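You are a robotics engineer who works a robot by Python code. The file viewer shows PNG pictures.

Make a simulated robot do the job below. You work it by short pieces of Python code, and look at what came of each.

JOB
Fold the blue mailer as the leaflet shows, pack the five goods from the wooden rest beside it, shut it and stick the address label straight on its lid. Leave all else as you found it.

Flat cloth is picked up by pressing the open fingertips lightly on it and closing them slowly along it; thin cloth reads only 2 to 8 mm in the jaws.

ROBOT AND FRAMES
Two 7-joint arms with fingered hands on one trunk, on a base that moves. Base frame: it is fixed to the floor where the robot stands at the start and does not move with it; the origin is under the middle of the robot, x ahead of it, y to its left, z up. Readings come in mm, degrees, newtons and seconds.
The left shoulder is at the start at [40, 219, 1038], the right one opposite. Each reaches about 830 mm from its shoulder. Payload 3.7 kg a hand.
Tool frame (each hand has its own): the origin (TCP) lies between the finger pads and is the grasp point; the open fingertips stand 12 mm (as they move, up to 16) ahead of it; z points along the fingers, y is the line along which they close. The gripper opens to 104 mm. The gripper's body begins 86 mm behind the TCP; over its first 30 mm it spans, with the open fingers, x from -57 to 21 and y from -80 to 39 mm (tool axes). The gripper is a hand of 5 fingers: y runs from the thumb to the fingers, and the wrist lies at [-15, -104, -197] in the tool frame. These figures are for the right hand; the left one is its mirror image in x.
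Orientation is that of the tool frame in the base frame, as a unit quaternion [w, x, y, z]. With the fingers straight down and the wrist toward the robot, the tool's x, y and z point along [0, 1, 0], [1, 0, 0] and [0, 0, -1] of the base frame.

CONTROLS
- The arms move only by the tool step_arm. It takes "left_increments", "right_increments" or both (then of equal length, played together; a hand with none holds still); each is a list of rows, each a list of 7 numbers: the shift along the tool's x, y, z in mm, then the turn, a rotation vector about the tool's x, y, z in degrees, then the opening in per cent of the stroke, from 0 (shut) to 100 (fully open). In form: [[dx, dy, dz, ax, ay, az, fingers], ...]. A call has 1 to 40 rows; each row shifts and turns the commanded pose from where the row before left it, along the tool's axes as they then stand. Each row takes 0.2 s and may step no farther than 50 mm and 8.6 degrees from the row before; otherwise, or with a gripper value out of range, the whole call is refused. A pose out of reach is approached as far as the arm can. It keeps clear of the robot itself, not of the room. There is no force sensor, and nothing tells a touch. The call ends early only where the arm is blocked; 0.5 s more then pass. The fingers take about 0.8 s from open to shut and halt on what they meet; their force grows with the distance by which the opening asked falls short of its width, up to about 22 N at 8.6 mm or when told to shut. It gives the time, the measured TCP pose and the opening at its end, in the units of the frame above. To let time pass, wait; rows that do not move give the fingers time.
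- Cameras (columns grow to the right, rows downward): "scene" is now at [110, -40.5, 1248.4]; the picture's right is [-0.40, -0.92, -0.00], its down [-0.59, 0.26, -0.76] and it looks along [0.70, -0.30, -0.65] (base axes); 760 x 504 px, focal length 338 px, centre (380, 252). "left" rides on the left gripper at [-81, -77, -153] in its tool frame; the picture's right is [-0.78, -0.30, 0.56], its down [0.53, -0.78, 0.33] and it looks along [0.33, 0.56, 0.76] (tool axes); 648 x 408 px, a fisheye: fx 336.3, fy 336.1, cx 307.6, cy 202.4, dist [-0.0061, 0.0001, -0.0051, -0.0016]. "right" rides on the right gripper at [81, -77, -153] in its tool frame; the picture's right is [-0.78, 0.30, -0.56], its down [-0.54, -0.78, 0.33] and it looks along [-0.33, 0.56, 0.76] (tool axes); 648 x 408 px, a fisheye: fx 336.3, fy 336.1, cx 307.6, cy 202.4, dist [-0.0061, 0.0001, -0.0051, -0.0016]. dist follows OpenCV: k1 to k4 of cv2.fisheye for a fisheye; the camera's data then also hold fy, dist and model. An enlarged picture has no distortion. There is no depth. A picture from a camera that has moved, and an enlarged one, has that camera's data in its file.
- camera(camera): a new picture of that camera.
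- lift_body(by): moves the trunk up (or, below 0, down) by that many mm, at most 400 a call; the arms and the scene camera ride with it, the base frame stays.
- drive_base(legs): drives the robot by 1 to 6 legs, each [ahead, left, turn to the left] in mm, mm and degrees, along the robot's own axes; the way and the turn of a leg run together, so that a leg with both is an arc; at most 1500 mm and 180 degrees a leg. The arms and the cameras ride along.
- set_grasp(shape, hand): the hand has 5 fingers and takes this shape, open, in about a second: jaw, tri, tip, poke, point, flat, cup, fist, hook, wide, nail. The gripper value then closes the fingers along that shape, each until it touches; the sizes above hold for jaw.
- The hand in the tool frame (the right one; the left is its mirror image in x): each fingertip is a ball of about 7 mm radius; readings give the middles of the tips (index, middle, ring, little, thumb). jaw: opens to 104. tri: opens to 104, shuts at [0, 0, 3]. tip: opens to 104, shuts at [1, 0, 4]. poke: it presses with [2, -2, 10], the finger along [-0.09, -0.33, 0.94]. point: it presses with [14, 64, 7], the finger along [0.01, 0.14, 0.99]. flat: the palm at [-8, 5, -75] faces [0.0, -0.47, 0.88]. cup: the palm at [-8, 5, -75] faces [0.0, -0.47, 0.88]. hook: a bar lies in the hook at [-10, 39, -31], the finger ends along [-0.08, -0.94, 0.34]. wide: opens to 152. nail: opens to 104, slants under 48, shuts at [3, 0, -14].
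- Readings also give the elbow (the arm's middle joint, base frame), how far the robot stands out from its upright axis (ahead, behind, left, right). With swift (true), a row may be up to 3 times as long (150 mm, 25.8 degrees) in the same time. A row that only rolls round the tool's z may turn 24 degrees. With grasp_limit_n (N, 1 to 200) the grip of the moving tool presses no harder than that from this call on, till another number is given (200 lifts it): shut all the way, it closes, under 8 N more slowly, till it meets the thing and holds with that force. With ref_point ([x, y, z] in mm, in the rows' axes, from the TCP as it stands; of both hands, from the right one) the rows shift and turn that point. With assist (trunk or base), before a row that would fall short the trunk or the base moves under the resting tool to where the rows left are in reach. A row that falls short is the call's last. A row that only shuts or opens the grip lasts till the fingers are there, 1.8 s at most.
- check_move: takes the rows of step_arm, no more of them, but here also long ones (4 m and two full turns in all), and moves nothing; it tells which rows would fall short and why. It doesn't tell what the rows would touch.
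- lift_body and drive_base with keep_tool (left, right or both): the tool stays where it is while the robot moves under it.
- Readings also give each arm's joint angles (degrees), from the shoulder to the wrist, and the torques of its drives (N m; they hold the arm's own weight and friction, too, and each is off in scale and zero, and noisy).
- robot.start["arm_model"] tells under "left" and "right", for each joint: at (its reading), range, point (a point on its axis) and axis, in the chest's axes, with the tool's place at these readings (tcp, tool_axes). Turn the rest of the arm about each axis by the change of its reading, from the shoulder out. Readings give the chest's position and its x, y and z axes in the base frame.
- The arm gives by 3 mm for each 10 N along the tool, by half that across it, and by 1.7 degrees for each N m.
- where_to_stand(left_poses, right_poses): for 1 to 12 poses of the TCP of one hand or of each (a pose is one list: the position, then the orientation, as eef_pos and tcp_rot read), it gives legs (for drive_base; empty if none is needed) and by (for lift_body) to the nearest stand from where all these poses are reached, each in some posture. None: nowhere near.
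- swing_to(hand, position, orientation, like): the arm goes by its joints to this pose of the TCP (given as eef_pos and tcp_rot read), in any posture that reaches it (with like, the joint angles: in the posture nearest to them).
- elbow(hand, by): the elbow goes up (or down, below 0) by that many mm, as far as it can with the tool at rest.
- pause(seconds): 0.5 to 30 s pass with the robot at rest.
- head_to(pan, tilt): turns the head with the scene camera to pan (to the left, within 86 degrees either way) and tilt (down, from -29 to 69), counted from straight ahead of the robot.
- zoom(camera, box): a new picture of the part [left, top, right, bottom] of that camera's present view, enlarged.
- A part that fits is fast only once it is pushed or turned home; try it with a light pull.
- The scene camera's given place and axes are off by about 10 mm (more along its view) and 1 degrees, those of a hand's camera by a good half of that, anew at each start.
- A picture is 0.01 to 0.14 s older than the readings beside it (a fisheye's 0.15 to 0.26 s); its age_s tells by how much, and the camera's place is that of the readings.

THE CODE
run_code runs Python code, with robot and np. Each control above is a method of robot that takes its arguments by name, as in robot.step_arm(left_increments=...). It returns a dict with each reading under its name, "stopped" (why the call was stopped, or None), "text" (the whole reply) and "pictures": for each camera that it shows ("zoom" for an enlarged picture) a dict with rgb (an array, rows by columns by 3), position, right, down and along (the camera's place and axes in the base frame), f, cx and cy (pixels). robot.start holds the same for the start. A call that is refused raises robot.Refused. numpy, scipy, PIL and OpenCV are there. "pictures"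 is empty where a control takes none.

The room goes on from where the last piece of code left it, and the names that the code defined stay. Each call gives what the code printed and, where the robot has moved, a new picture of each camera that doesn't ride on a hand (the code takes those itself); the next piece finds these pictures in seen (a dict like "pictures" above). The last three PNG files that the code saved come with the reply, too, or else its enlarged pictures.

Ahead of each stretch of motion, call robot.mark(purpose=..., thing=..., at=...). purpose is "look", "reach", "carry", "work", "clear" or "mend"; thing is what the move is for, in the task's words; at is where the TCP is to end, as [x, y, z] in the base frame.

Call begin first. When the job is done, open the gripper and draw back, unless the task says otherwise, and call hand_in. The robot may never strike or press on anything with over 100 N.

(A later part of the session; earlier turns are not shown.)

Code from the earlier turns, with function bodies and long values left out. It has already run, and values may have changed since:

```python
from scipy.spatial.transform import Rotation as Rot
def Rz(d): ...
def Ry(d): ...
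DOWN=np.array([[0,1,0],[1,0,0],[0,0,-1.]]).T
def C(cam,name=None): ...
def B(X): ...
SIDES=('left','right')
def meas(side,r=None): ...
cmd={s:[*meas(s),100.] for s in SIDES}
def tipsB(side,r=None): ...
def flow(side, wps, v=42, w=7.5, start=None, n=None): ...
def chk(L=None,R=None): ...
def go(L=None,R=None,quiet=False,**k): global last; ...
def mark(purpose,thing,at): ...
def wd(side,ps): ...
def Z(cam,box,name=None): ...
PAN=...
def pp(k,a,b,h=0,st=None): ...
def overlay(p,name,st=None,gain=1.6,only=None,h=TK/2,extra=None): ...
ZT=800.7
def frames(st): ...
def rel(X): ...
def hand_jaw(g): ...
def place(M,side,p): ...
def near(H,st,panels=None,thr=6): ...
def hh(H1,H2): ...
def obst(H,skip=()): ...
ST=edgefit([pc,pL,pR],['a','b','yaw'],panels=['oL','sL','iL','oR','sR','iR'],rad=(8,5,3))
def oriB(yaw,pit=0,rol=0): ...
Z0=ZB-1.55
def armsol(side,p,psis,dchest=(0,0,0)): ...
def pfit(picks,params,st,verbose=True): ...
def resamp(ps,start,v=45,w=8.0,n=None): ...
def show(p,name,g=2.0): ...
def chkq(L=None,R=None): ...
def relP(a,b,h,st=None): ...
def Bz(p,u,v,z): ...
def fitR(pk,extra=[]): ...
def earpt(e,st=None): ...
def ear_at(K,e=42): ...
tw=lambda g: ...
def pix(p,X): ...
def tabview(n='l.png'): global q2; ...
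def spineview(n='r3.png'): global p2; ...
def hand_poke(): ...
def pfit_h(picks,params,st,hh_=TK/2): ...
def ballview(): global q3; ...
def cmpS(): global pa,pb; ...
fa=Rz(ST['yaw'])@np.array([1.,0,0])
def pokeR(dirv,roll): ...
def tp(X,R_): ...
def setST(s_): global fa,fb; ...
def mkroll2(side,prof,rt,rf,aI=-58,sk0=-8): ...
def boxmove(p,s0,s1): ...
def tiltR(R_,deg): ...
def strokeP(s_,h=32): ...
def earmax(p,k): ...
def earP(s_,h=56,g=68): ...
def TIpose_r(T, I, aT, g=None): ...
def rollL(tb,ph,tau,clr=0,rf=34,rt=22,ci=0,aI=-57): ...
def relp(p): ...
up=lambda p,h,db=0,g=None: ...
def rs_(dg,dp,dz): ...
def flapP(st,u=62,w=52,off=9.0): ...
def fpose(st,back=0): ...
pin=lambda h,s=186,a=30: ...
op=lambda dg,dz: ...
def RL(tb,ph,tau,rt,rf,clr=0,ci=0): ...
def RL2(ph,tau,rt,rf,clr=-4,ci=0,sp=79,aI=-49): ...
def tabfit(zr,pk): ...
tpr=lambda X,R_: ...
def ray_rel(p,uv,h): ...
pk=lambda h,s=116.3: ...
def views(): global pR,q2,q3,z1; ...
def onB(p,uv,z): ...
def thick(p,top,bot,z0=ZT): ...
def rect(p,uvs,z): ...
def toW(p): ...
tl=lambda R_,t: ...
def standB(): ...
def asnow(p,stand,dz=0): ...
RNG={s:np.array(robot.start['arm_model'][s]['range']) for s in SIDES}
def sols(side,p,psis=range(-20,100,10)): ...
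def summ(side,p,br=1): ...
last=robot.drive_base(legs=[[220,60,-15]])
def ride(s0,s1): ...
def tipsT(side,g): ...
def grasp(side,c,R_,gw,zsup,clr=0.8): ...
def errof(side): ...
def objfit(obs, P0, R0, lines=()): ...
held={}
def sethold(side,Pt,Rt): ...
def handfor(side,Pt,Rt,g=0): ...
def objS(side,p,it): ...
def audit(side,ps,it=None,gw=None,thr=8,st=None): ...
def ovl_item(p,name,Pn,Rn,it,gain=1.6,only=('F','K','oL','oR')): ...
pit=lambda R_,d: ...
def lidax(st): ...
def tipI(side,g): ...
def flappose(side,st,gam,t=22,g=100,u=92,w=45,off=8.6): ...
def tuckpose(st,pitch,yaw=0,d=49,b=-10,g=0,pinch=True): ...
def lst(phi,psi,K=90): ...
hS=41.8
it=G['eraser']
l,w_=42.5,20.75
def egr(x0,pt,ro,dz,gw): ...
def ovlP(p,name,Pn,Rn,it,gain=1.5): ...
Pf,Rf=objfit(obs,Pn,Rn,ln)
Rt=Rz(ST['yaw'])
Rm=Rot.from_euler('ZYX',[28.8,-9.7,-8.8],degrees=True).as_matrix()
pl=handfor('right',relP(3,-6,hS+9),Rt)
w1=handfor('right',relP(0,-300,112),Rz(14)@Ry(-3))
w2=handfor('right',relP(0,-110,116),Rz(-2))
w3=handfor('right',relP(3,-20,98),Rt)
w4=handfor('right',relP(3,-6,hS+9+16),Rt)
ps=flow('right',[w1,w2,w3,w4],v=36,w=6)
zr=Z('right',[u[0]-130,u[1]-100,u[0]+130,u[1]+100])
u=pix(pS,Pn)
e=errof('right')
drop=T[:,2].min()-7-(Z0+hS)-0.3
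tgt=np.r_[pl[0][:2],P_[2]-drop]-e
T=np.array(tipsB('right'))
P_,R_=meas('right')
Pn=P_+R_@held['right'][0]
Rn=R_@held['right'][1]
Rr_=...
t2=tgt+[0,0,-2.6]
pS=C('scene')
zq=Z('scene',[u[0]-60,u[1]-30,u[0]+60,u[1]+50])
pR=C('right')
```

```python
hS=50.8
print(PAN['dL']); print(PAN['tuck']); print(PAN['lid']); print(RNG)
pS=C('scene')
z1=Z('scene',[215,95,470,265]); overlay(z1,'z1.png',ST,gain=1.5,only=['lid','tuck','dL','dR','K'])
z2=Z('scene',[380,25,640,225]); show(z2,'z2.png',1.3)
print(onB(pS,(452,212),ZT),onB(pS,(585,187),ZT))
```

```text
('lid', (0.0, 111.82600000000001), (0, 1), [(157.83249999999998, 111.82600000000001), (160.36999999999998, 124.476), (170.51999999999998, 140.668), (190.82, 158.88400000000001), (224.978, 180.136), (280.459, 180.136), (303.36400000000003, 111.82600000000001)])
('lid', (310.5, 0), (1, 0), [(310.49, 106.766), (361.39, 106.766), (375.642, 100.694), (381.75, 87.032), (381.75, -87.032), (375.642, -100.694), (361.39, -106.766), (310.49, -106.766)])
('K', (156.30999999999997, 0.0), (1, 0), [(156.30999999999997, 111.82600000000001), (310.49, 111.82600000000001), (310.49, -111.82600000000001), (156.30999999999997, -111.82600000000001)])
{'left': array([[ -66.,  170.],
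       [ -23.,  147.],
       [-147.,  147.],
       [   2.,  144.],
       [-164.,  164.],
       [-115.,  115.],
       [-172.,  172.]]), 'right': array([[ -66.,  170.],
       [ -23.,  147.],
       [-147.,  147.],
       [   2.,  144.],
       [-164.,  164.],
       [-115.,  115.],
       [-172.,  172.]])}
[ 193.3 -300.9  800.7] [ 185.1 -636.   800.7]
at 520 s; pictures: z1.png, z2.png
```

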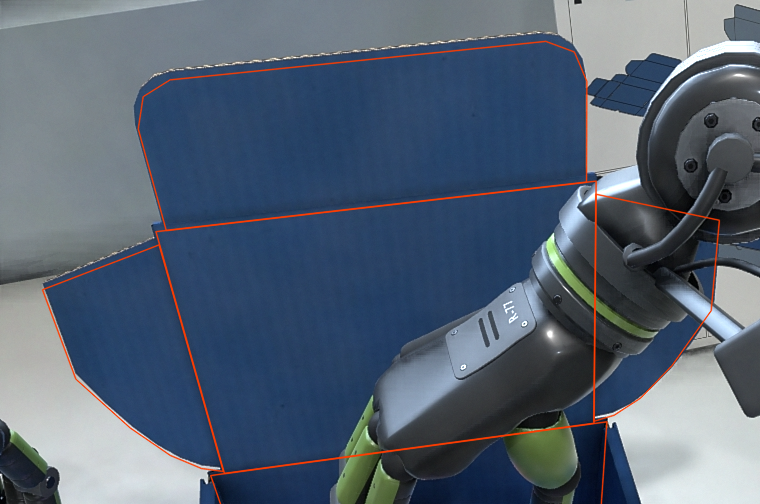

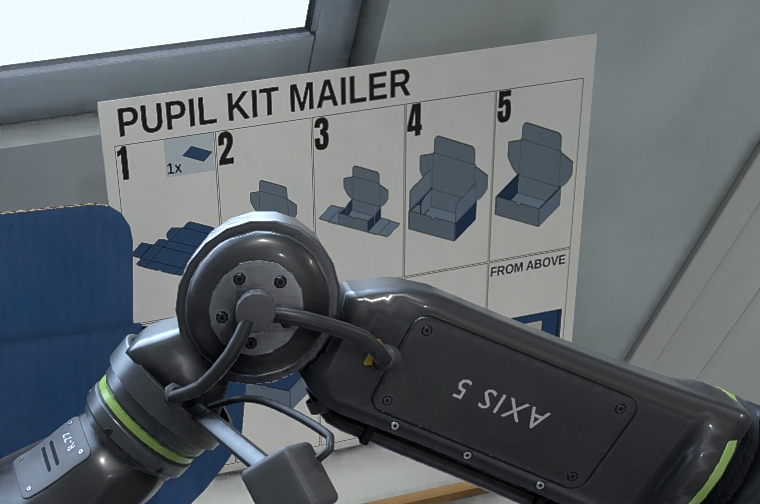

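```python
def rayB(p,uv):
    o=np.ravel(B(p['position'])); X=onB(p,uv,800.); d=X-o; return o,d/np.linalg.norm(d)
o,d=rayB(z2,(597,34)); T1=o+d*(-636-o[1])/d[1]; print(T1)
o,d=rayB(z2,(98,101)); T2=o+d*(T1[2]-o[2])/d[2]; print(T2)
def tipTh(side,g): return np.array([0,-(7.5+0.515*g)-0.5,2.7])
def tsweep(side,th,gam,g,lid=-8,t=22,u=95,w=52,off=8.6):
    sg=1 if side=='left' else -1; k='dL' if side=='left' else 'dR'
    st=dict(ST,lid=lid); st[k]=th
    o,U,N=lidax(dict(st,lid=-8)); S=sg*(Rz(st['yaw'])@np.array([0,1.,0]))
    z=-S*np.cos(np.radians(t))-U*np.sin(np.radians(t)); y=-N; R_=np.column_stack([np.cross(y,z),y,z])
    R_=Rot.from_rotvec(U*np.radians(sg*gam)).as_matrix()@R_
    X=pp(k,156.3+u,sg*(111.8+w),-off,st); return (X-R_@tipTh(side,g),R_,g),st
def leaf(H):
    n=np.array([-(T1[2]-ZT),0,T1[0]-187]); n/=np.linalg.norm(n); best=(1e9,)
    for k,S in H.items():
        d=(S[:,:3]-[187,0,ZT])@n; e=np.maximum(0,S[:,1]-T2[1]); dd=(np.hypot(np.maximum(d,0),e)-S[:,3]).min()
        if dd<best[0]: best=(round(float(dd)),k)
    return best
TS=[(-11,-24,14,-10),(10,-18,18,-3),(35,-8,30,0),(60,2,46,-3),(85,8,56,-7),(108,8,56,-9),(130,4,46,-10),(150,0,28,-9),(165,0,15,-8)]
for side in SIDES:
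    print(side)
    for th,gam,g,lid in TS:
        p,st=tsweep(side,th,gam,g,lid); H=place(hand_jaw(g),side,p)
        print(th,p[0].round(0),near(H,st,thr=8)[:4],leaf(H),obst(H,skip=('leaflet',)),wd(side,[p]),wd(side,[asnow(p,(-530,-30,-5.6))]))
```

```text
[ 342.1 -636.  1065.1]
[ 344.8 -213.5 1065.1]
left
-11 [165.  93. 963.] [(-6.1, 'dL', 'thumb', [258, 180], 'out')] (301, 'index') (115, 'table', 'little') [504.] [672.]
10 [139.  99. 970.] [(-0.9, 'dL', 'thumb', [251, 164], 'out')] (315, 'index') (122, 'table', 'little') [455.] [624.]
35 [118.  99. 971.] [(-0.8, 'dL', 'thumb', [251, 164], 'out')] (320, 'index') (124, 'table', 'little') [398.] [566.]
60 [112.  89. 973.] [(-0.8, 'dL', 'thumb', [251, 164], 'out')] (313, 'index') (125, 'table', 'little') [353.] [521.]
85 [112.  73. 975.] [(-0.8, 'dL', 'thumb', [251, 164], 'out')] (299, 'index') (127, 'table', 'little') [328.] [496.]
108 [112.  52. 977.] [(-0.8, 'dL', 'thumb', [251, 164], 'out')] (280, 'index') (129, 'table', 'little') [327.] [494.]
130 [114.  30. 976.] [(-0.8, 'dL', 'thumb', [251, 164], 'out')] (260, 'index') (129, 'table', 'little') [341.] [507.]
150 [113.  14. 975.] [(-0.9, 'dL', 'thumb', [251, 164], 'out'), (1.8, 'lid', 'index', [257, 68], 'out'), (2.0, 'lid', 'middle', [241, 74], 'out'), (3.3, 'lid', 'little', [219, 102], 'out')] (249, 'index') (128, 'table', 'little') [354.] [520.]
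165 [115.   6. 974.] [(-0.9, 'dL', 'thumb', [251, 164], 'out'), (0.1, 'lid', 'index', [257, 61], 'out'), (0.1, 'lid', 'middle', [241, 67], 'out'), (1.1, 'lid', 'ring', [227, 77], 'out')] (245, 'index') (128, 'table', 'little') [357.] [522.]
right
-11 [ 135. -221.  963.] [(-6.1, 'dR', 'thumb', [258, -180], 'out')] (64, 'little') (115, 'table', 'little') [577.] [657.]
10 [ 107. -222.  970.] [(-0.9, 'dR', 'thumb', [251, -164], 'out')] (95, 'little') (122, 'table', 'little') [530.] [607.]
35 [  86. -217.  971.] [(-0.8, 'dR', 'thumb', [251, -164], 'out')] (119, 'ring') (124, 'table', 'little') [472.] [549.]
60 [  83. -207.  973.] [(-0.8, 'dR', 'thumb', [251, -164], 'out')] (126, 'ring') (125, 'table', 'little') [427.] [506.]
85 [  86. -191.  975.] [(-0.8, 'dR', 'thumb', [251, -164], 'out')] (126, 'ring') (127, 'table', 'little') [401.] [484.]
108 [  90. -170.  977.] [(-0.8, 'dR', 'thumb', [251, -164], 'out')] (122, 'ring') (129, 'table', 'little') [398.] [485.]
130 [  96. -149.  976.] [(-0.8, 'dR', 'thumb', [251, -164], 'out')] (121, 'ring') (129, 'table', 'little') [411.] [500.]
150 [  99. -133.  975.] [(-0.9, 'dR', 'thumb', [251, -164], 'out'), (1.8, 'lid', 'index', [257, -68], 'out'), (2.0, 'lid', 'middle', [241, -74], 'out'), (3.3, 'lid', 'little', [219, -102], 'out')] (121, 'little') (128, 'table', 'little') [424.] [514.]
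165 [ 102. -126.  974.] [(-0.9, 'dR', 'thumb', [251, -164], 'out'), (0.1, 'lid', 'index', [257, -61], 'out'), (0.1, 'lid', 'middle', [241, -67], 'out'), (1.1, 'lid', 'ring', [227, -77], 'out')] (122, 'little') (128, 'table', 'little') [426.] [517.]
at 520 s; pictures: none, as the robot has not moved
```

```python
print(last['left joint angles'] if 'left joint angles' in last else [k for k in last.keys()])
for side in SIDES:
  for t in (22,35):
    print(side,'t',t)
    for th,gam,g,lid in [(-30,-26,14,-10)]+TS[1::2]+TS[-1:]:
        p,st=tsweep(side,th,gam,g,lid,t=t)
        print(' ',th,'-:',summ(side,p,-1),' +:',summ(side,p,1))
```

```text
['stopped', 'text', 't', 'left_eef_pos', 'left_tcp_rot', 'left_finger_gap', 'left_shape', 'left_fingertips', 'left_joint angles', 'left_joint torques', 'left_elbow', 'right_eef_pos', 'right_tcp_rot', 'right_finger_gap', 'right_shape', 'right_fingertips', 'right_joint angles', 'right_joint torques', 'right_elbow', "right joints allow a turn about the tool's z of", 'trunk travel left (down, up)', 'robot x, y, heading', 'stands out', 'chest position', 'chest axes', 'head pan, tilt', 'pictures']
left t 22
  -30 -: psi -10..90 e.g. 30 [38, 32, -7, 70, 98, -85, 21]  +: psi -10..60 e.g. 30 [38, 32, -7, 70, -82, 85, -159]
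  10 -: psi -10..90 e.g. 30 [24, 34, 3, 91, 93, -81, 34]  +: psi -10..80 e.g. 30 [24, 34, 3, 91, -87, 81, -146]
  60 -: psi -20..90 e.g. 30 [10, 32, 9, 117, 71, -72, 58]  +: psi -20..90 e.g. 30 [10, 32, 9, 117, -109, 72, -122]
  108 -: psi -20..90 e.g. 30 [12, 30, 2, 123, 57, -70, 71]  +: psi -20..90 e.g. 30 [12, 30, 2, 123, -123, 69, -109]
  150 -: psi -20..90 e.g. 30 [17, 29, -5, 117, 62, -68, 66]  +: psi -20..90 e.g. 30 [17, 29, -5, 117, -118, 68, -114]
  165 -: psi -20..90 e.g. 30 [18, 28, -6, 116, 61, -67, 67]  +: psi -20..90 e.g. 30 [18, 28, -6, 116, -119, 67, -113]
left t 35
  -30 -: psi -10..90 e.g. 30 [41, 32, -9, 74, 88, -88, 20]  +: psi -10..70 e.g. 30 [41, 32, -9, 74, -92, 88, -160]
  10 -: psi 0..90 e.g. 30 [29, 35, 0, 94, 84, -87, 34]  +: psi 0..90 e.g. 30 [29, 35, 0, 94, -96, 87, -146]
  60 -: psi -10..90 e.g. 30 [18, 33, 5, 118, 65, -83, 59]  +: psi -10..90 e.g. 30 [18, 33, 5, 118, -115, 83, -121]
  108 -: psi -10..90 e.g. 30 [21, 31, -3, 123, 53, -83, 71]  +: psi -10..90 e.g. 30 [21, 31, -3, 123, -127, 83, -109]
  150 -: psi -20..90 e.g. 30 [26, 29, -9, 117, 57, -80, 66]  +: psi -20..90 e.g. 30 [26, 29, -9, 117, -123, 80, -114]
  165 -: psi -20..90 e.g. 30 [27, 28, -10, 116, 56, -80, 67]  +: psi -20..90 e.g. 30 [27, 28, -10, 116, -124, 80, -113]
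right t 22
  -30 -: psi -20..90 e.g. 30 [63, 15, -25, 33, 99, -90, 2]  +: none
  10 -: psi -20..90 e.g. 30 [46, 24, -18, 67, 96, -84, 22]  +: psi -20..70 e.g. 30 [46, 24, -18, 67, -84, 84, -158]
  60 -: psi -20..90 e.g. 30 [30, 27, -12, 99, 77, -72, 48]  +: psi -20..90 e.g. 30 [30, 27, -12, 99, -103, 72, -132]
  108 -: psi -20..90 e.g. 30 [29, 25, -16, 106, 65, -68, 61]  +: psi -20..90 e.g. 30 [29, 25, -16, 106, -115, 68, -119]
  150 -: psi -20..90 e.g. 30 [34, 22, -21, 100, 71, -67, 55]  +: psi -20..90 e.g. 30 [34, 22, -21, 100, -109, 67, -125]
  165 -: psi -20..90 e.g. 30 [34, 21, -22, 99, 70, -66, 55]  +: psi -20..90 e.g. 30 [34, 21, -22, 99, -110, 66, -125]
right t 35
  -30 -: psi -20..90 e.g. 30 [63, 15, -26, 41, 90, -91, 3]  +: none
  10 -: psi -10..90 e.g. 30 [50, 23, -19, 71, 86, -88, 21]  +: psi -10..80 e.g. 30 [50, 23, -19, 71, -94, 88, -159]
  60 -: psi -10..90 e.g. 30 [36, 26, -15, 100, 69, -81, 49]  +: psi -10..90 e.g. 30 [36, 26, -15, 100, -111, 81, -131]
  108 -: psi -20..90 e.g. 30 [36, 23, -19, 106, 58, -80, 61]  +: psi -20..90 e.g. 30 [36, 23, -19, 106, -122, 80, -119]
  150 -: psi -20..90 e.g. 30 [40, 20, -23, 100, 63, -78, 55]  +: psi -20..90 e.g. 30 [40, 20, -23, 100, -117, 78, -125]
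  165 -: psi -20..90 e.g. 30 [40, 19, -24, 99, 62, -77, 55]  +: psi -20..90 e.g. 30 [40, 19, -24, 99, -118, 77, -125]
at 520 s; pictures: none, as the robot has not moved
```

```python
cs=np.array([rel(onB(zq,uv,Z0+hS)) for uv in [(335,395),(494,367),(443,101)]]); print(cs.round(1),(cs[0]+cs[2])/2)
ce=(cs[0]+cs[2])/2
RA=oriB(90,0)
anc=(relP(ce[0]-3,ce[1],hS+11),RA,0)
psR=flow('right',[(anc[0]+[-3,-2,32],RA,0),(anc[0]+[0,0,8]-errof('right'),RA,0)],v=30)
p0,st0=tsweep('left',-34,-26,14,-10)
S_=Rz(ST['yaw'])@[0,1,0]
w1=(np.array([110,185,945.]),Rot.from_rotvec(0.55*Rot.from_matrix(p0[1]@cmd['left'][1].T).as_rotvec()).as_matrix()@cmd['left'][1],20)
w2=(p0[0]+S_*42+[4,0,6],p0[1],14)
psL=flow('left',[w1,w2,p0])
print(Rot.from_matrix(cmd['left'][1]@DOWN.T).as_euler('ZYX',degrees=True))
for p in psL:
    H=place(hand_jaw(p[2]),'left',p); print(p[0].round(0),near(H,ST,thr=25)[:2],obst(H))
print(chkq(psL,psR))
HR=place(hand_jaw(0),'right',anc)
for th,gam,g,lid in TS:
    p,st=tsweep('left',th,gam,g,lid); print(th,hh(place(hand_jaw(g),'left',p),HR),near(HR,dict(st,lid=lid+8),thr=35)[:3])
```

```text
[[-42.   16.6 853. ]
 [-41.  -24.6 853. ]
 [ 44.1 -23.5 853. ]] [  1.   -3.4 853. ]
[-28.6   5.1  -3.2]
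[ 48. 174. 919.] [] (102, 'table', 'middle')
[ 60. 180. 925.] [] (106, 'table', 'ring')
[ 74. 183. 931.] [] (109, 'table', 'ring')
[ 88. 185. 937.] [] (112, 'table', 'ring')
[103. 185. 943.] [] (114, 'table', 'ring')
[120. 184. 948.] [] (116, 'table', 'little')
[142. 175. 954.] [] (117, 'table', 'little')
[165. 161. 959.] [] (118, 'table', 'little')
[183. 142. 963.] [] (118, 'table', 'little')
[189. 119. 965.] [(21.9, 'dL', 'thumb', [257, 180], 'out')] (117, 'table', 'little')
[181.  79. 959.] [(15.3, 'dL', 'thumb', [260, 180], 'out')] (111, 'table', 'little')
check 11 : every row is in reach
-11 (150, 'thumb', 'palm') []
10 (140, 'thumb', 'palm') [(23.0, 'tuck', 'wrist', [338, -107], 'in'), (27.9, 'lid', 'wrist', [310, -107], 'in'), (30.7, 'dR', 'wrist', [303, -112], 'in')]
35 (128, 'thumb', 'palm') [(13.4, 'tuck', 'wrist', [341, -107], 'in'), (20.1, 'lid', 'wrist', [310, -96], 'in'), (23.9, 'dR', 'wrist', [303, -112], 'in')]
60 (112, 'thumb', 'palm') [(23.0, 'tuck', 'wrist', [338, -107], 'in'), (27.9, 'lid', 'wrist', [310, -107], 'in'), (30.7, 'dR', 'wrist', [303, -112], 'in')]
85 (93, 'thumb', 'palm') []
108 (74, 'thumb', 'palm') []
130 (59, 'thumb', 'palm') []
150 (51, 'thumb', 'palm') [(26.7, 'dL', 'palm', [225, 180], 'in'), (29.6, 'dL', 'little', [225, 180], 'in')]
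165 (50, 'thumb', 'palm') [(31.3, 'dL', 'palm', [225, 180], 'out'), (33.3, 'dL', 'little', [225, 180], 'out')]
at 520 s; pictures: scene
```

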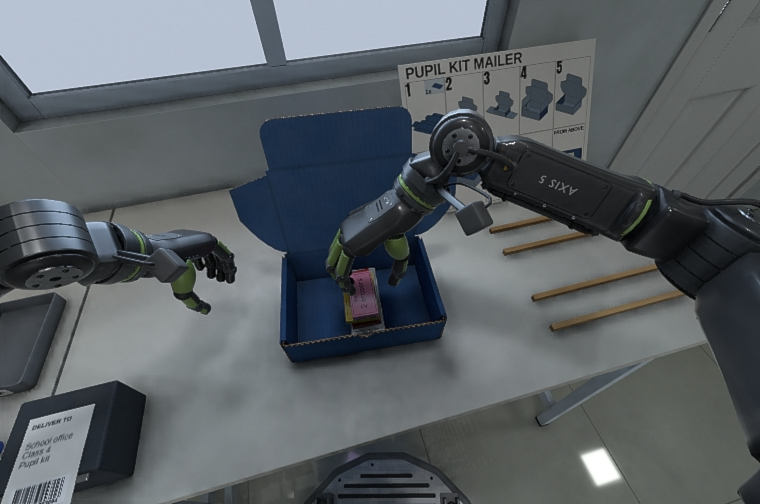

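```python
for yw,ro in [(90,0),(84,0),(84,-5),(84,5)]:
    a_=(anc[0],oriB(yw,0,ro),0); HR=place(hand_jaw(0),'right',a_); print(yw,ro,near(HR,dict(ST,lid=8),thr=60)[:1],summ('right',a_,1),(tipsT('right',0)@a_[1].T)[:,2].round(1))
```

```text
90 0 [(13.4, 'tuck', 'wrist', [341, -107], 'in')] psi 10..90 e.g. 40 [44, 14, -47, 99, -111, 88, 142] [-4.  -4.  -0.4 -3.1]
84 0 [(24.4, 'tuck', 'wrist', [342, -107], 'in')] psi 10..90 e.g. 30 [38, 9, -39, 101, -120, 94, 145] [-4.  -4.  -0.4 -3.1]
84 -5 [(34.2, 'lid', 'palm', [235, 13], 'in')] psi 0..90 e.g. 30 [36, 10, -39, 106, -124, 92, 144] [-4.5 -3.   2.  -3.1]
84 5 [(7.5, 'tuck', 'wrist', [339, -107], 'in')] psi 10..90 e.g. 40 [45, 14, -46, 97, -110, 88, 149] [-3.5 -4.9 -2.8 -3.1]
at 520 s; pictures: none, as the robot has not moved
```

```python
RA=oriB(85,0,-1.5); anc=(relP(ce[0],ce[1],hS+11),RA,0)
psR=flow('right',[(anc[0]+[-3,-2,34],RA,0),(anc[0]+[0,0,6]-errof('right'),RA,0)],v=30,n=len(psL))
psR=[[p[0],p[1],0 if i>0 else 20] for i,p in enumerate(psR)]
mark('reach','left dust flap of the mailer (right hand steadies the box)',p0[0])
go(psL,psR)
print(np.array([rel(x) for x in tipsB('right')]).round(1)-[0,0,Z0+hS])
pL=C('left'); overlay(pL,'l.png',ST,gain=1.5,only=['lid','tuck','dL','dR','K'])
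```

```text
t 522.4 | ["left joints allow a turn about the tool's z of: [60.0, -100.0]", "right joints allow a turn about the tool's z of: [10.0, -360.0]"]
left P [178.1  78.2 957.5] err [-3.2 -1.1 -1.1] rot [-0.1  0.2 -0.6] gap 15.4 q [ 62.  54. -69.  70. 147. -59.   3.]
right P [  6.5 -52.3 870.6] err [-2.8  1.9  6. ] rot [ 0.2 -0.2  0.2] gap 0.0 q [ 68.  26. -77. 103. -96.  61. 156.]
[[-6.1 -0.1 13.8]
 [11.1 -1.3 14.1]
 [27.6 -1.9 17.6]
 [43.   0.2 30.7]
 [ 1.4 -8.5 14.9]]
at 522 s; pictures: scene, l.png
```

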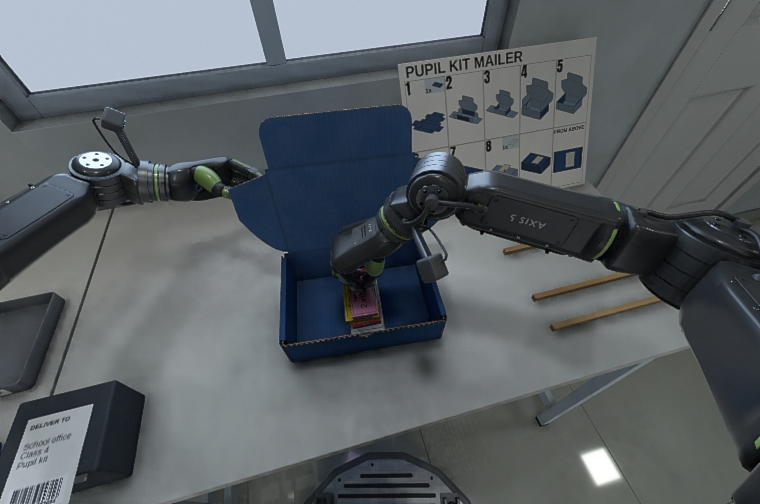

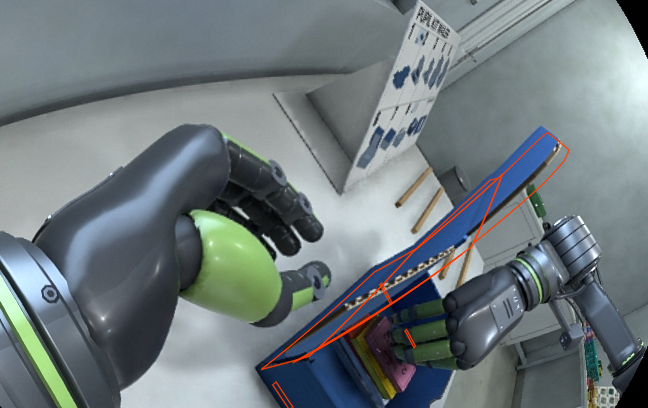

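```python
mark('work','left dust flap of the mailer',tsweep('left',150,0,28)[0][0])
eL=np.array([-2.5,-1,-0.5])
def tpath(side,L,e,v=14,w=6):
    ps=[tsweep(side,*x)[0] for x in L]; ps=[(p[0]-e,p[1],p[2]) for p in ps]
    return resamp(ps,cmd[side],v=v,w=w)
PA=cmd['right'][0].copy()
psR=[(PA+[0,0,-7],RA,0),(PA+[0,0,-12],RA,0)]
psL=tpath('left',[(-11,-26,14,-10),(10,-18,18,-4),(35,-8,30,-1),(60,2,46,-3)],eL)
print(len(psL))
go(psL,psR)
pL=C('left'); st=dict(ST,dL=60,lid=-3); overlay(pL,'l.png',st,gain=1.5,only=['lid','tuck','dL','dR','K'])
```

```text
7
t 524.5 | ["left joints allow a turn about the tool's z of: [0.0, -160.0]", "right joints allow a turn about the tool's z of: [10.0, -350.0]"]
left P [112.1  88.6 976.3] err [-2.2 -1.8  3.2] rot [-0.2  0.1 -0.3] gap 51.5 q [ 67.  80. -82. 117. 103. -16.  62.]
right P [  9.4 -51.9 869. ] err [ 0.1  2.3 16.4] rot [ 0.1 -0.7  0.2] gap 0.0 q [ 67.  26. -77. 102. -96.  61. 155.]
at 525 s; pictures: scene, l.png
```

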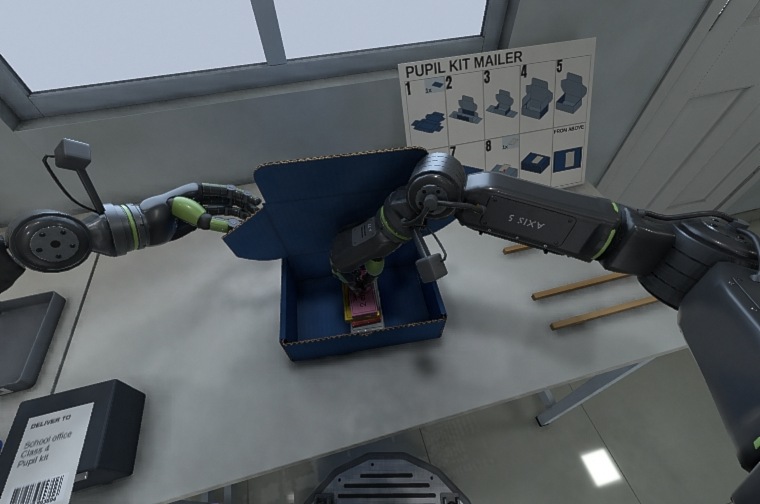

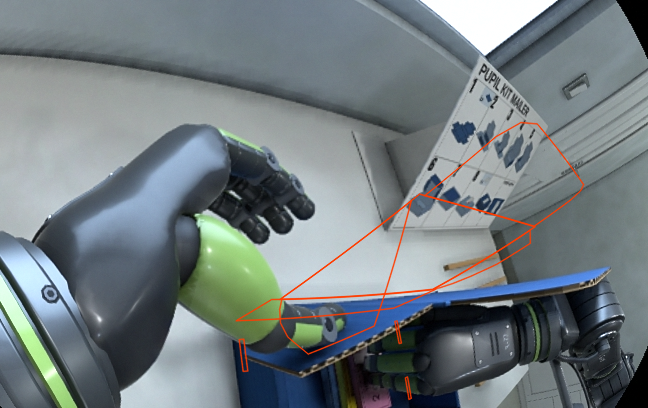

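```python
print(np.array([rel(x) for x in tipsB('right')]).round(1)-[0,0,Z0+hS]); print(np.array([rel(x) for x in tipsB('left')]).round(1)-[0,0,Z0])
z1=Z('scene',[205,130,470,370]); show(z1,'z1.png',1.5)
pR=C('right'); show(pR,'r.png',1.6)
zl=Z('left',[220,230,640,408]); show(zl,'zl.png',1.6)
```

```text
[[-3.3  0.5 12.2]
 [14.5  0.8 13. ]
 [30.4 -1.2 16.2]
 [45.7  0.9 29.4]
 [ 3.  -7.6 13.2]]
[[122.2 143.1 170.6]
 [118.2 149.4 155.6]
 [114.9 158.8 142.1]
 [114.1 175.5 132.4]
 [ 54.7 144.4 181.9]]
at 526 s; pictures: z1.png, r.png, zl.png
```

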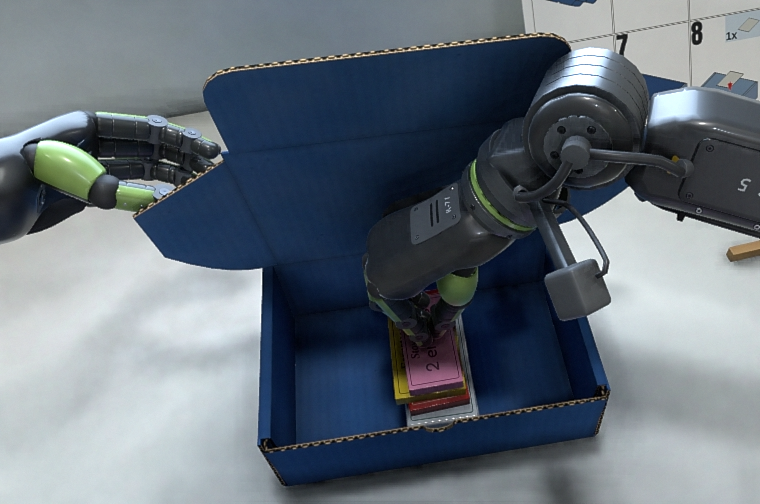

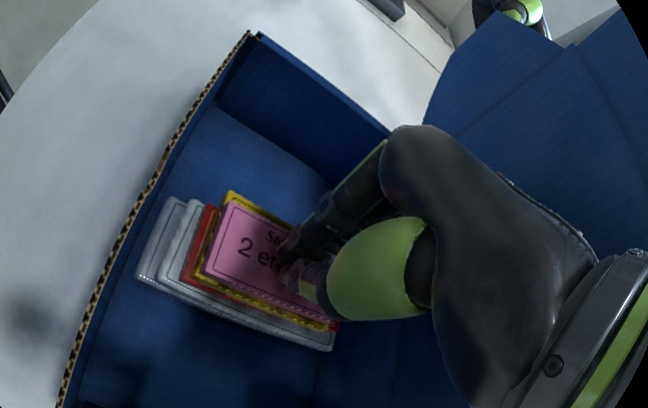

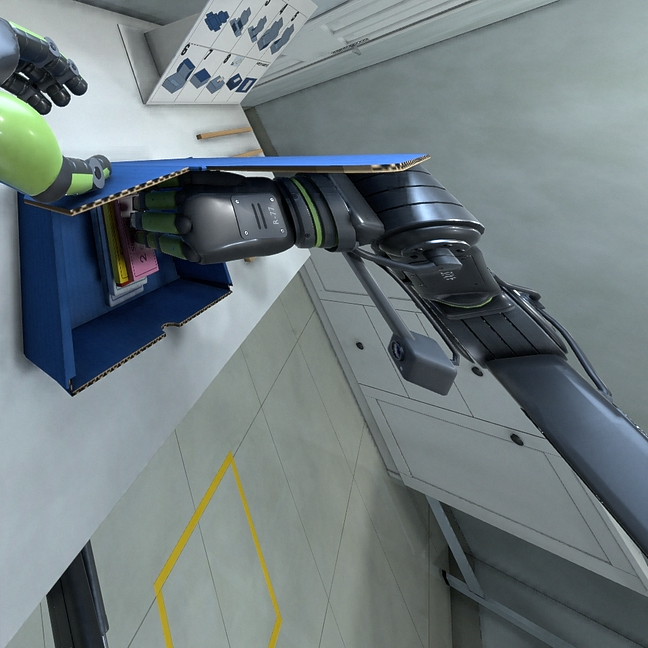

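```python
zr=Z('right',[170,170,370,350]); show(zr,'zr.png',1.8)
zq=Z('scene',[325,255,405,340]); show(zq,'zq.png',1.6)
picks=[(z1,'dL',280.5,180.1,135,215),(z1,'dL',225,180.1,165,259),(z1,'lid',310.5,111.8,222,153),(z1,'tuck',375.6,100.7,212,76),(z1,'tuck',375.6,-100.7,560,39),
 (zl,'dL',280.5,180.1,73,213),(zl,'dL',225,180.1,27,202),(zl,'dL',303.4,111.8,188,171),(zl,'tuck',381.7,87,425,160)]
st=pfit(picks,['lid','dL','tuck'],dict(ST,lid=18,dL=20,tuck=-5))
overlay(z1,'z1.png',st,gain=1.5)
print(near(place(hand_jaw(0),'right',(*meas('right'),0)),st,thr=12))
print(near(place(hand_jaw(49),'left',(*meas('left'),49)),st,thr=12))
```

```text
{'lid': 18.8, 'dL': 19.1, 'tuck': -3.1} [  3.   4.   4.  -2.   2.   1.  -0.   4.   1.   2.  -0.   0.  -1.  -3.  -2.  -5. -23.  -1.]
[(-9.9, 'tuck', 'wrist', [356, -107], 'in'), (3.3, 'lid', 'wrist', [310, -85], 'in'), (9.1, 'lid', 'palm', [265, -15], 'in'), (10.9, 'lid', 'little', [240, 13], 'in')]
[(-1.3, 'dL', 'thumb', [264, 144], 'out')]
at 526 s; pictures: zr.png, zq.png, z1.png
```

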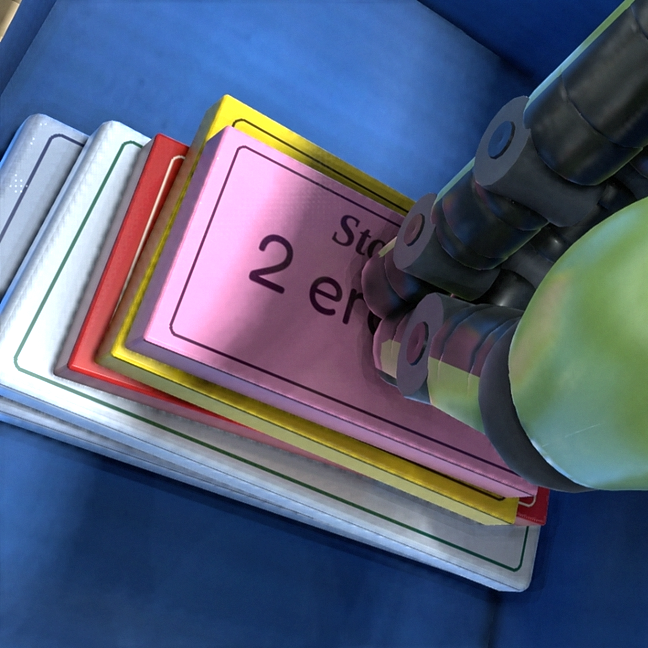

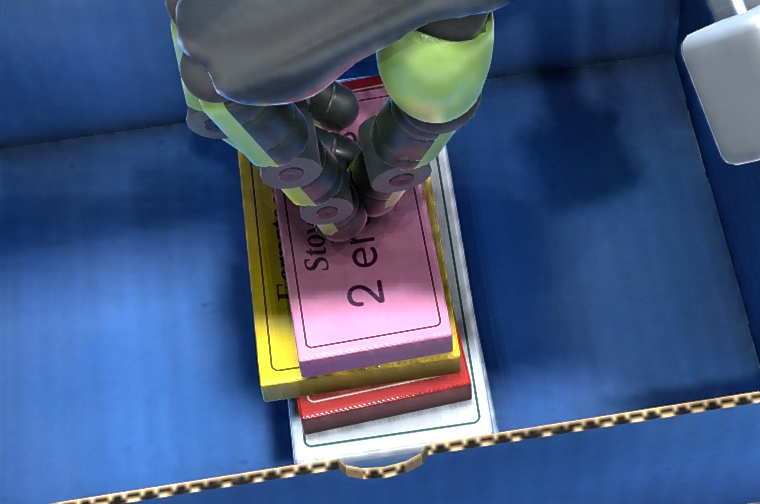

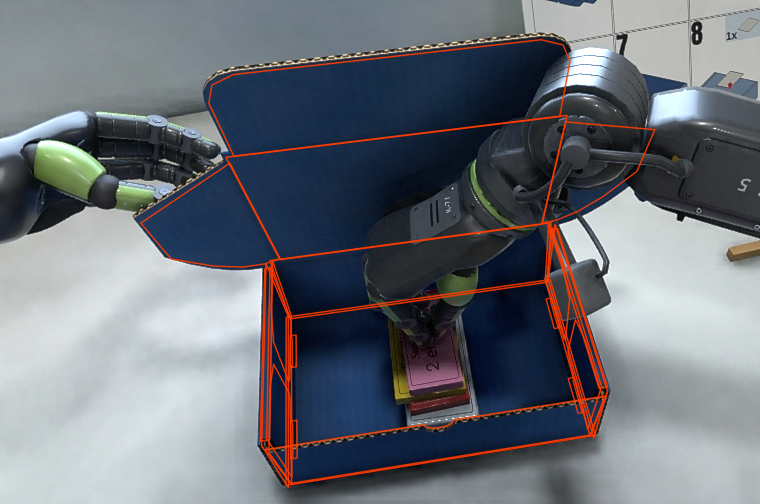

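```python
Pz,Rz_=objfit([(zr,(-l,w_,0),226,128),(zr,(-l,-w_,0),146,341),(zr,(l,-w_,0),536,487),(zq,(-l,w_,0),301,362),(zq,(-l,-w_,0),452,336)],relP(1,-3,51),Rz(ST['yaw'])); print(rel(Pz)-[0,0,Z0])
eL=np.array([-2.3,-1.6,2.5])
L1=[(10,-8,40,12,22,76,58),(14,-10,36,10,22,68,62),(28,-6,36,10,22,68,60),(45,0,42,5,22,68,58)]
for x in L1:
    p,st=tsweep('left',*x); H=place(hand_jaw(x[2]),'left',p); print(p[0].round(0),near(H,st,thr=8)[:3],obst(H))
psL=tpath('left',L1,eL,v=10); print(len(psL),chkq(psL))
```

```text
fit [  8.  -51.6 854.4] ypr [-3.7 -1.7  1.8] res [ 0.2  0.3 -0.1 -0.3 -0.  -0.1  0.2 -0.1  0.2 -0. ]
[ 1.5 -1.7 52.2]
[127. 108. 949.] [(-0.9, 'dL', 'thumb', [232, 170], 'out')] (100, 'table', 'little')
[123. 111. 941.] [(-0.9, 'dL', 'thumb', [224, 174], 'out')] (93, 'table', 'little')
[109. 109. 940.] [(-0.8, 'dL', 'thumb', [224, 172], 'out')] (92, 'table', 'little')
[103. 103. 941.] [(-0.8, 'dL', 'thumb', [224, 170], 'out')] (93, 'table', 'little')
7 check 7 : every row is in reach
at 526 s; pictures: scene
```

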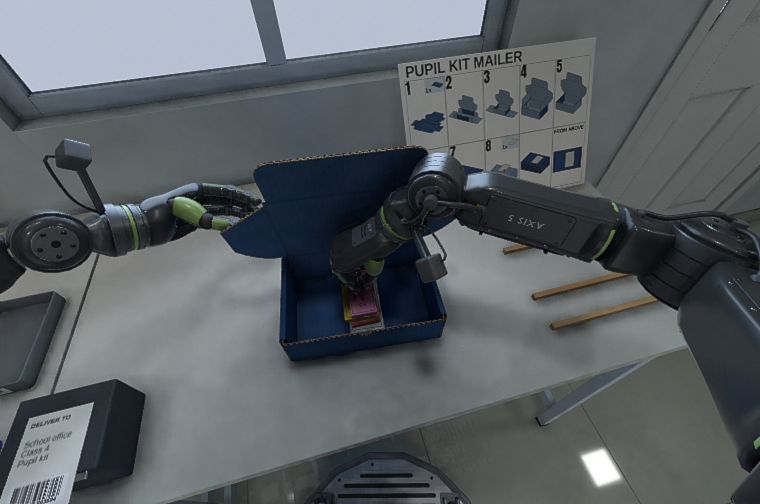

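```python
PA=cmd['right'][0].copy()
go(psL,[(PA+[0,0,2.5],RA,0)])
def lookflap(side,st0):
    pL=C(side); overlay(pL,'l.png',st0,gain=1.5,only=['lid','tuck','dL','dR','K'])
    z1=Z('scene',[205,100,485,370]); overlay(z1,'z1.png',st0,gain=1.5,only=['lid','tuck','dL','dR','K','F'])
    return pL,z1
pL,z1=lookflap('left',dict(ST,dL=45,lid=5))
```

```text
t 527.9 | ["left joints allow a turn about the tool's z of: [0.0, 0.0]", "right joints allow a turn about the tool's z of: [10.0, -350.0]"]
left P [104.3 104.2 940.7] err [-1.2 -0.2  1.8] rot [-0.4  0.1 -0.2] gap 45.8 q [ 58.  80. -80. 114. 127. -13.  33.]
right P [  9.9 -50.3 869.1] err [ 0.7  3.9 14. ] rot [ 0.3 -0.5  0.2] gap 0.0 q [ 67.  26. -77. 102. -97.  61. 155.]
at 528 s; pictures: scene, l.png, z1.png
```

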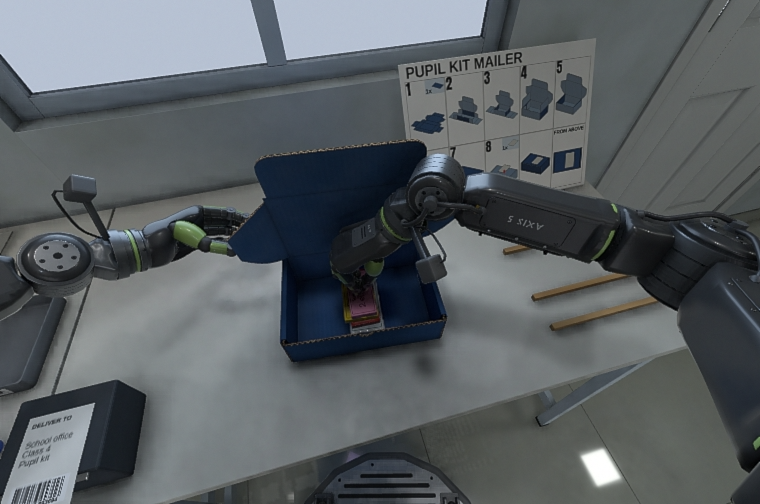

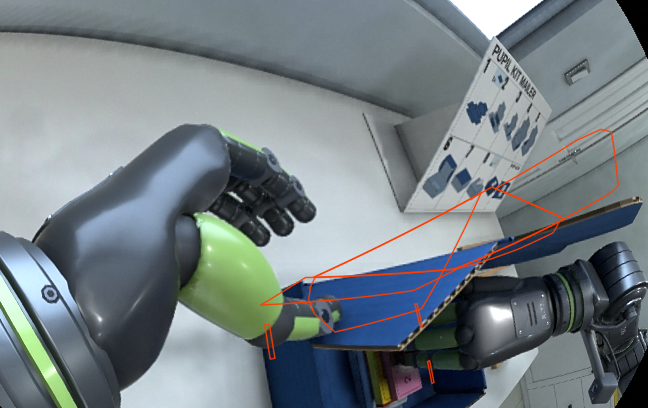

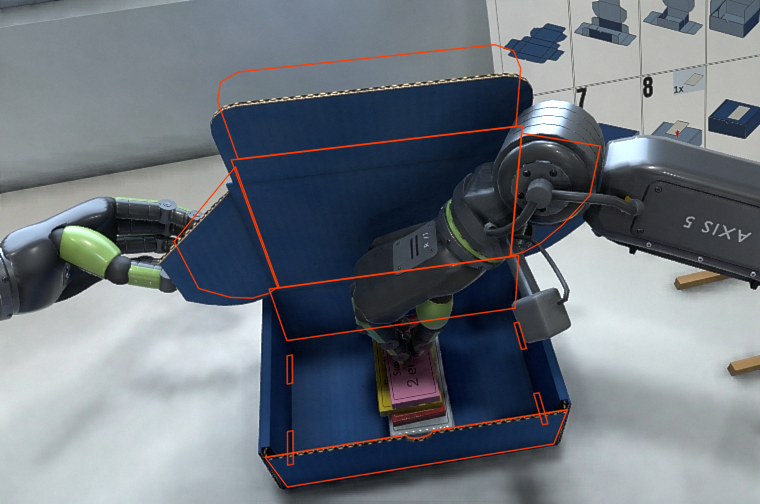

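```python
picks=[(z1,'dL',280.5,180.1,160,266),(z1,'dL',225,180.1,187,301),(z1,'lid',310.5,111.8,229,181),(z1,'tuck',375.6,100.7,217,113),(z1,'tuck',375.6,-100.7,526,78),
 (pL,'dL',280.5,180.1,399,349),(pL,'dL',225,180.1,312,346),(pL,'dL',303.4,111.8,494,247)]
st=pfit(picks,['lid','dL','tuck'],dict(ST,lid=15,dL=35,tuck=0))
print(near(place(hand_jaw(42),'left',(*meas('left'),42)),st,thr=12))
print(last['left_elbow'],last['left_joint angles'])
L2=[(58,3,48,6,22,70,54),(72,6,52,0,22,72,52),(88,8,54,-5,22,74,50),(108,8,54,-8,22,76,49),(130,4,46,-10,22,78,48)]
for x in L2:
    p,s_=tsweep('left',*x); H=place(hand_jaw(x[2]),'left',p); print(p[0].round(0),near(H,s_,thr=8)[:3],obst(H))
psL=tpath('left',L2,eL,v=12); print(len(psL)); chk(psL)
for psi,q,e in armsol('left',cmd['left'],range(0,120,15)):
    if q[5]<0 and q[1]>-23 and abs(q[2])<147: print(psi,q.round(0),e.round(0))
```

```text
{'lid': 16.4, 'dL': 35.5, 'tuck': -9.7} [ 4. -0.  3. -1.  1.  6.  1. -0. -2.  1. -1.  0.  0. -2. -0. -1.]
[(2.6, 'dL', 'thumb', [229, 163], 'out')]
[537.0, 93.5, 1117.6] [57.8, 80.2, -79.8, 113.9, 127.1, -13.1, 32.7]
[ 98.  94. 942.] [(-0.8, 'dL', 'thumb', [226, 166], 'out')] (94, 'table', 'little')
[100.  84. 948.] [(-0.8, 'dL', 'thumb', [228, 164], 'out')] (100, 'table', 'little')
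[104.  71. 954.] [(-0.8, 'dL', 'thumb', [230, 162], 'out')] (106, 'table', 'little')
[108.  53. 957.] [(-0.8, 'dL', 'thumb', [232, 161], 'out')] (109, 'table', 'little')
[112.  32. 959.] [(-0.8, 'dL', 'thumb', [234, 160], 'out')] (111, 'table', 'little')
7
check 7 : every row is in reach
left fingertips at the last pose, as now bent (base frame): [[769.0, -418.0, 956.0], [766.0, -411.0, 940.0], [765.0, -401.0, 927.0], [768.0, -384.0, 917.0], [709.0, -404.0, 964.0]]
0 [ 14.   7.  27. 114.  61. -95.  39.] [ 132.  271. -300.]
15 [  9.  19.  19. 114.  68. -83.  45.] [ 104.  328. -292.]
30 [  5.  30.  12. 114.  75. -71.  49.] [  84.  383. -269.]
45 [  3.  42.   4. 114.  81. -58.  52.] [  73.  434. -233.]
60 [  3.  54.  -5. 114.  87. -45.  54.] [  70.  477. -186.]
75 [  8.  66. -18. 114.  95. -32.  54.] [  77.  508. -131.]
90 [-152.  103.  135.  114.  108.  -20.   47.] [ 92. 526. -71.]
90 [ 28.  77. -45. 114. 108. -20.  47.] [ 92. 526. -71.]
105 [-93. 101.  68. 114. 148.  -9.  14.] [116. 529. -12.]
105 [  87.   79. -112.  114.  148.   -9.   14.] [116. 529. -12.]
at 528 s; pictures: scene
```

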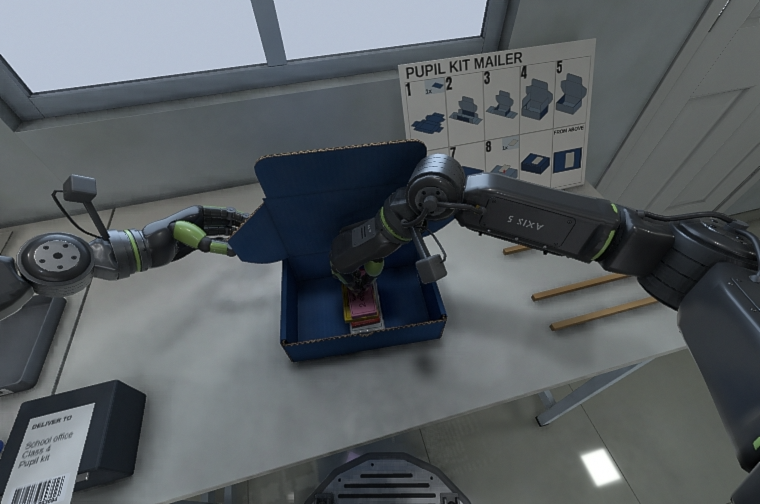

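```python
eL=np.array([-1.8,-0.8,2.2])
L2=[(55,3,46,14,22,72,51),(72,6,50,9,22,72,50),(88,8,52,2,22,74,49),(110,8,52,-4,22,76,48)]
psL=tpath('left',L2,eL,v=10); print(len(psL))
go(psL)
pL,z1=lookflap('left',dict(ST,dL=110,lid=-4))
```

```text
7
t 531.1 | ["left joints allow a turn about the tool's z of: [360.0, -160.0]"]
left P [ 99.2  50.8 954. ] err [-4.5 -2.1  1.3] rot [-0.3  0.3 -0.5] gap 54.5 q [ 30.  70. -44. 124.  55. -28. 103.]
right P [  9.7 -50.4 868.6] err [ 0.4  3.8 13.5] rot [ 0.3 -0.5  0.2] gap 0.0 q [ 67.  26. -77. 102. -96.  61. 155.]
at 531 s; pictures: scene, l.png, z1.png
```

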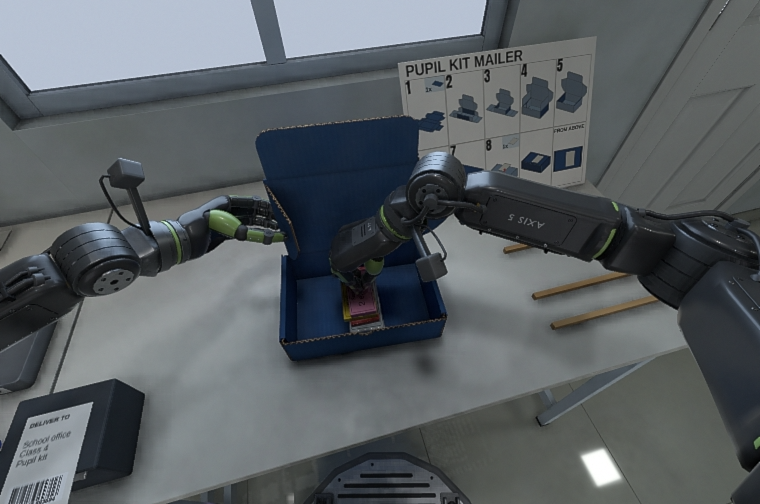

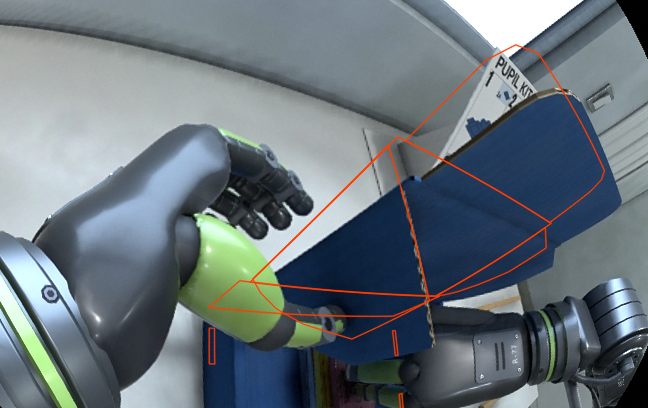

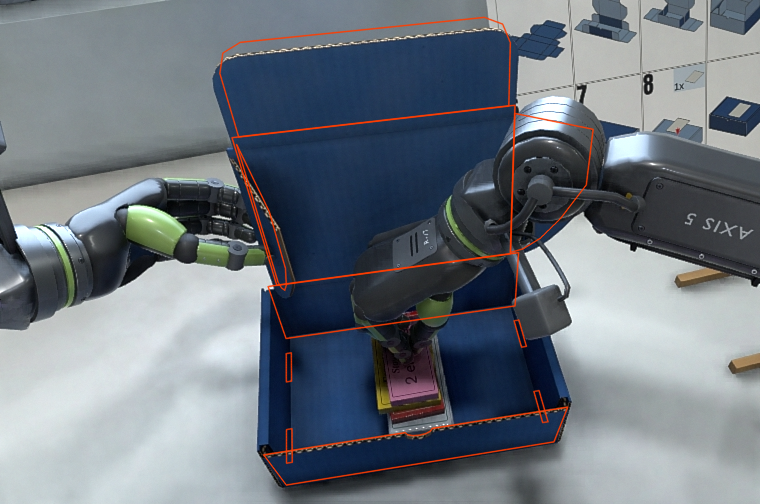

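```python
picks=[(z1,'dL',280.5,180.1,279,232),(z1,'dL',225,180.1,294,291),(z1,'lid',310.5,111.8,228,150),(z1,'tuck',375.6,100.7,219,66),(z1,'tuck',375.6,-100.7,508,35),
 (pL,'dL',280.5,180.1,433,347),(pL,'dL',225,180.1,348,366),(pL,'dL',303.4,111.8,402,190),(pL,'lid',310.5,111.8,412,178)]
st=pfit(picks,['lid','dL','tuck','a','b'],dict(ST,lid=4,dL=112,tuck=0))
print(near(place(hand_jaw(52),'left',(*meas('left'),52)),st,thr=25))
eL=np.array([-3.5,-2,1.3])
L3=[(130,5,44,1,22,78,42),(148,2,29,-1,22,78,44),(160,0,19,-2,22,78,45)]
HR=place(hand_jaw(0),'right',(*meas('right'),0))
for x in L3:
    p,s_=tsweep('left',*x); H=place(hand_jaw(x[2]),'left',p); print(p[0].round(0),near(H,s_,thr=12)[:3],near(HR,s_,thr=25)[:2])
```

```text
{'lid': 1.7, 'dL': 115.9, 'tuck': -10.7, 'a': -2.9, 'b': -48.8} [-2.  2. -1. -4.  1.  4.  1.  0. -0.  1.  0. -0.  3. -1. -1. -1. -0.  1.]
[(-3.5, 'dL', 'thumb', [236, 146], 'out'), (22.7, 'dL', 'ring', [200, 112], 'in'), (22.7, 'lid', 'ring', [200, 112], 'out'), (23.0, 'dL', 'middle', [214, 112], 'in'), (23.0, 'lid', 'middle', [214, 112], 'out'), (23.7, 'lid', 'thumb', [236, 102], 'in')]
[100.  38. 954.] [(-0.8, 'dL', 'thumb', [234, 154], 'out'), (9.2, 'lid', 'ring', [201, 110], 'out'), (9.3, 'dL', 'ring', [201, 112], 'in')] []
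[101.  24. 956.] [(-0.9, 'dL', 'thumb', [234, 156], 'out'), (1.1, 'dL', 'little', [196, 112], 'in'), (1.1, 'lid', 'little', [196, 112], 'out')] []
[104.  16. 956.] [(-0.9, 'dL', 'thumb', [234, 157], 'out'), (0.1, 'lid', 'little', [197, 103], 'out'), (0.8, 'lid', 'ring', [206, 85], 'out')] []
at 531 s; pictures: none, as the robot has not moved
```

```python
picks+=[(z1,'base',-79.2,123.2,285,491),(z1,'base',-79.2,-123.2,559,443)] if 'base' in frames(ST) else []
st=pfit(picks,['lid','dL','tuck','a','K'],dict(ST,lid=-3,dL=114,tuck=-10,K=90))
ST.update(a=st['a'],K=st['K'],tuck=-10)
l0=st['lid']
L3=[(130,5,44,l0-1,22,78,40),(146,2,30,l0-2,22,78,43),(158,0,20,l0-3,22,78,44)]
for x in L3:
    p,s_=tsweep('left',*x); H=place(hand_jaw(x[2]),'left',p); print(p[0].round(0),near(H,s_,thr=12)[:3],near(HR,s_,thr=25)[:2])
psL=tpath('left',L3,eL,v=9); print(len(psL),chkq(psL),meas('left')[0])
```

```text
{'lid': -3.3, 'dL': 115.6, 'tuck': -10.3, 'a': 4.2, 'K': 89.7} [-2.  2. -1. -4.  1.  4.  1. -0.  0.  1.  0. -0.  4. -1. -1. -1.  0.  1. -2. -1. -1.  2.]
[ 93.  40. 957.] [(-0.8, 'dL', 'thumb', [234, 152], 'out')] [(21.8, 'lid', 'little', [171, 17], 'in'), (22.4, 'K', 'little', [156, 6], 'in')]
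[ 91.  26. 958.] [(-0.8, 'dL', 'thumb', [234, 155], 'out'), (4.5, 'dL', 'little', [199, 112], 'in'), (4.5, 'lid', 'little', [199, 112], 'out')] [(22.1, 'lid', 'little', [171, 17], 'in'), (22.4, 'K', 'little', [156, 6], 'in')]
[ 94.  18. 958.] [(-0.9, 'dL', 'thumb', [234, 156], 'out'), (2.3, 'lid', 'middle', [223, 77], 'out'), (2.7, 'lid', 'index', [238, 71], 'out')] [(22.1, 'dL', 'palm', [231, 180], 'out'), (22.3, 'lid', 'little', [170, 17], 'in')]
4 check 4 : every row is in reach [ 99.2  50.8 954. ]
at 531 s; pictures: scene
```

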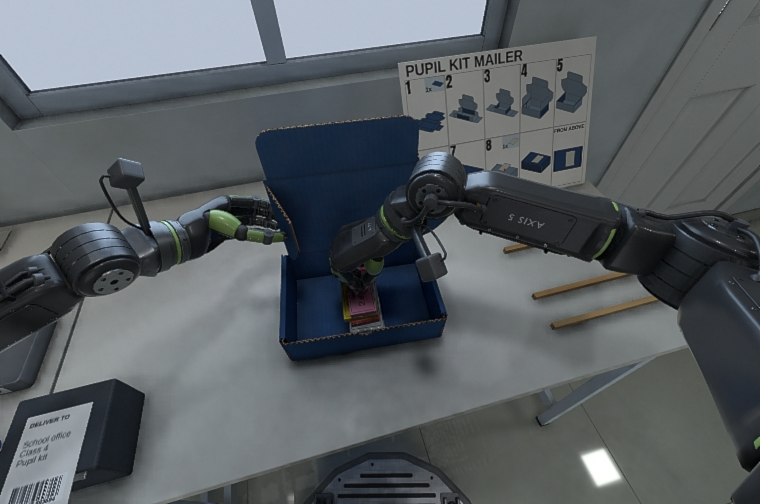

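```python
go(psL,grasp_limit_n=12)
pL,z1=lookflap('left',dict(ST,dL=158,lid=l0-3))
```

```text
t 532.4 | ["left joints allow a turn about the tool's z of: [10.0, -160.0]"]
left P [ 93.4  19.3 956.8] err [-3.9 -1.2  0.1] rot [-0.5  0.4 -0.3] gap 33.6 q [ 36.  66. -50. 121.  62. -23.  90.]
right P [  9.7 -50.2 868.9] err [ 0.5  4.  13.8] rot [ 0.5 -0.7  0.2] gap 0.0 q [ 67.  26. -77. 102. -96.  61. 155.]
at 533 s; pictures: scene, l.png, z1.png
```

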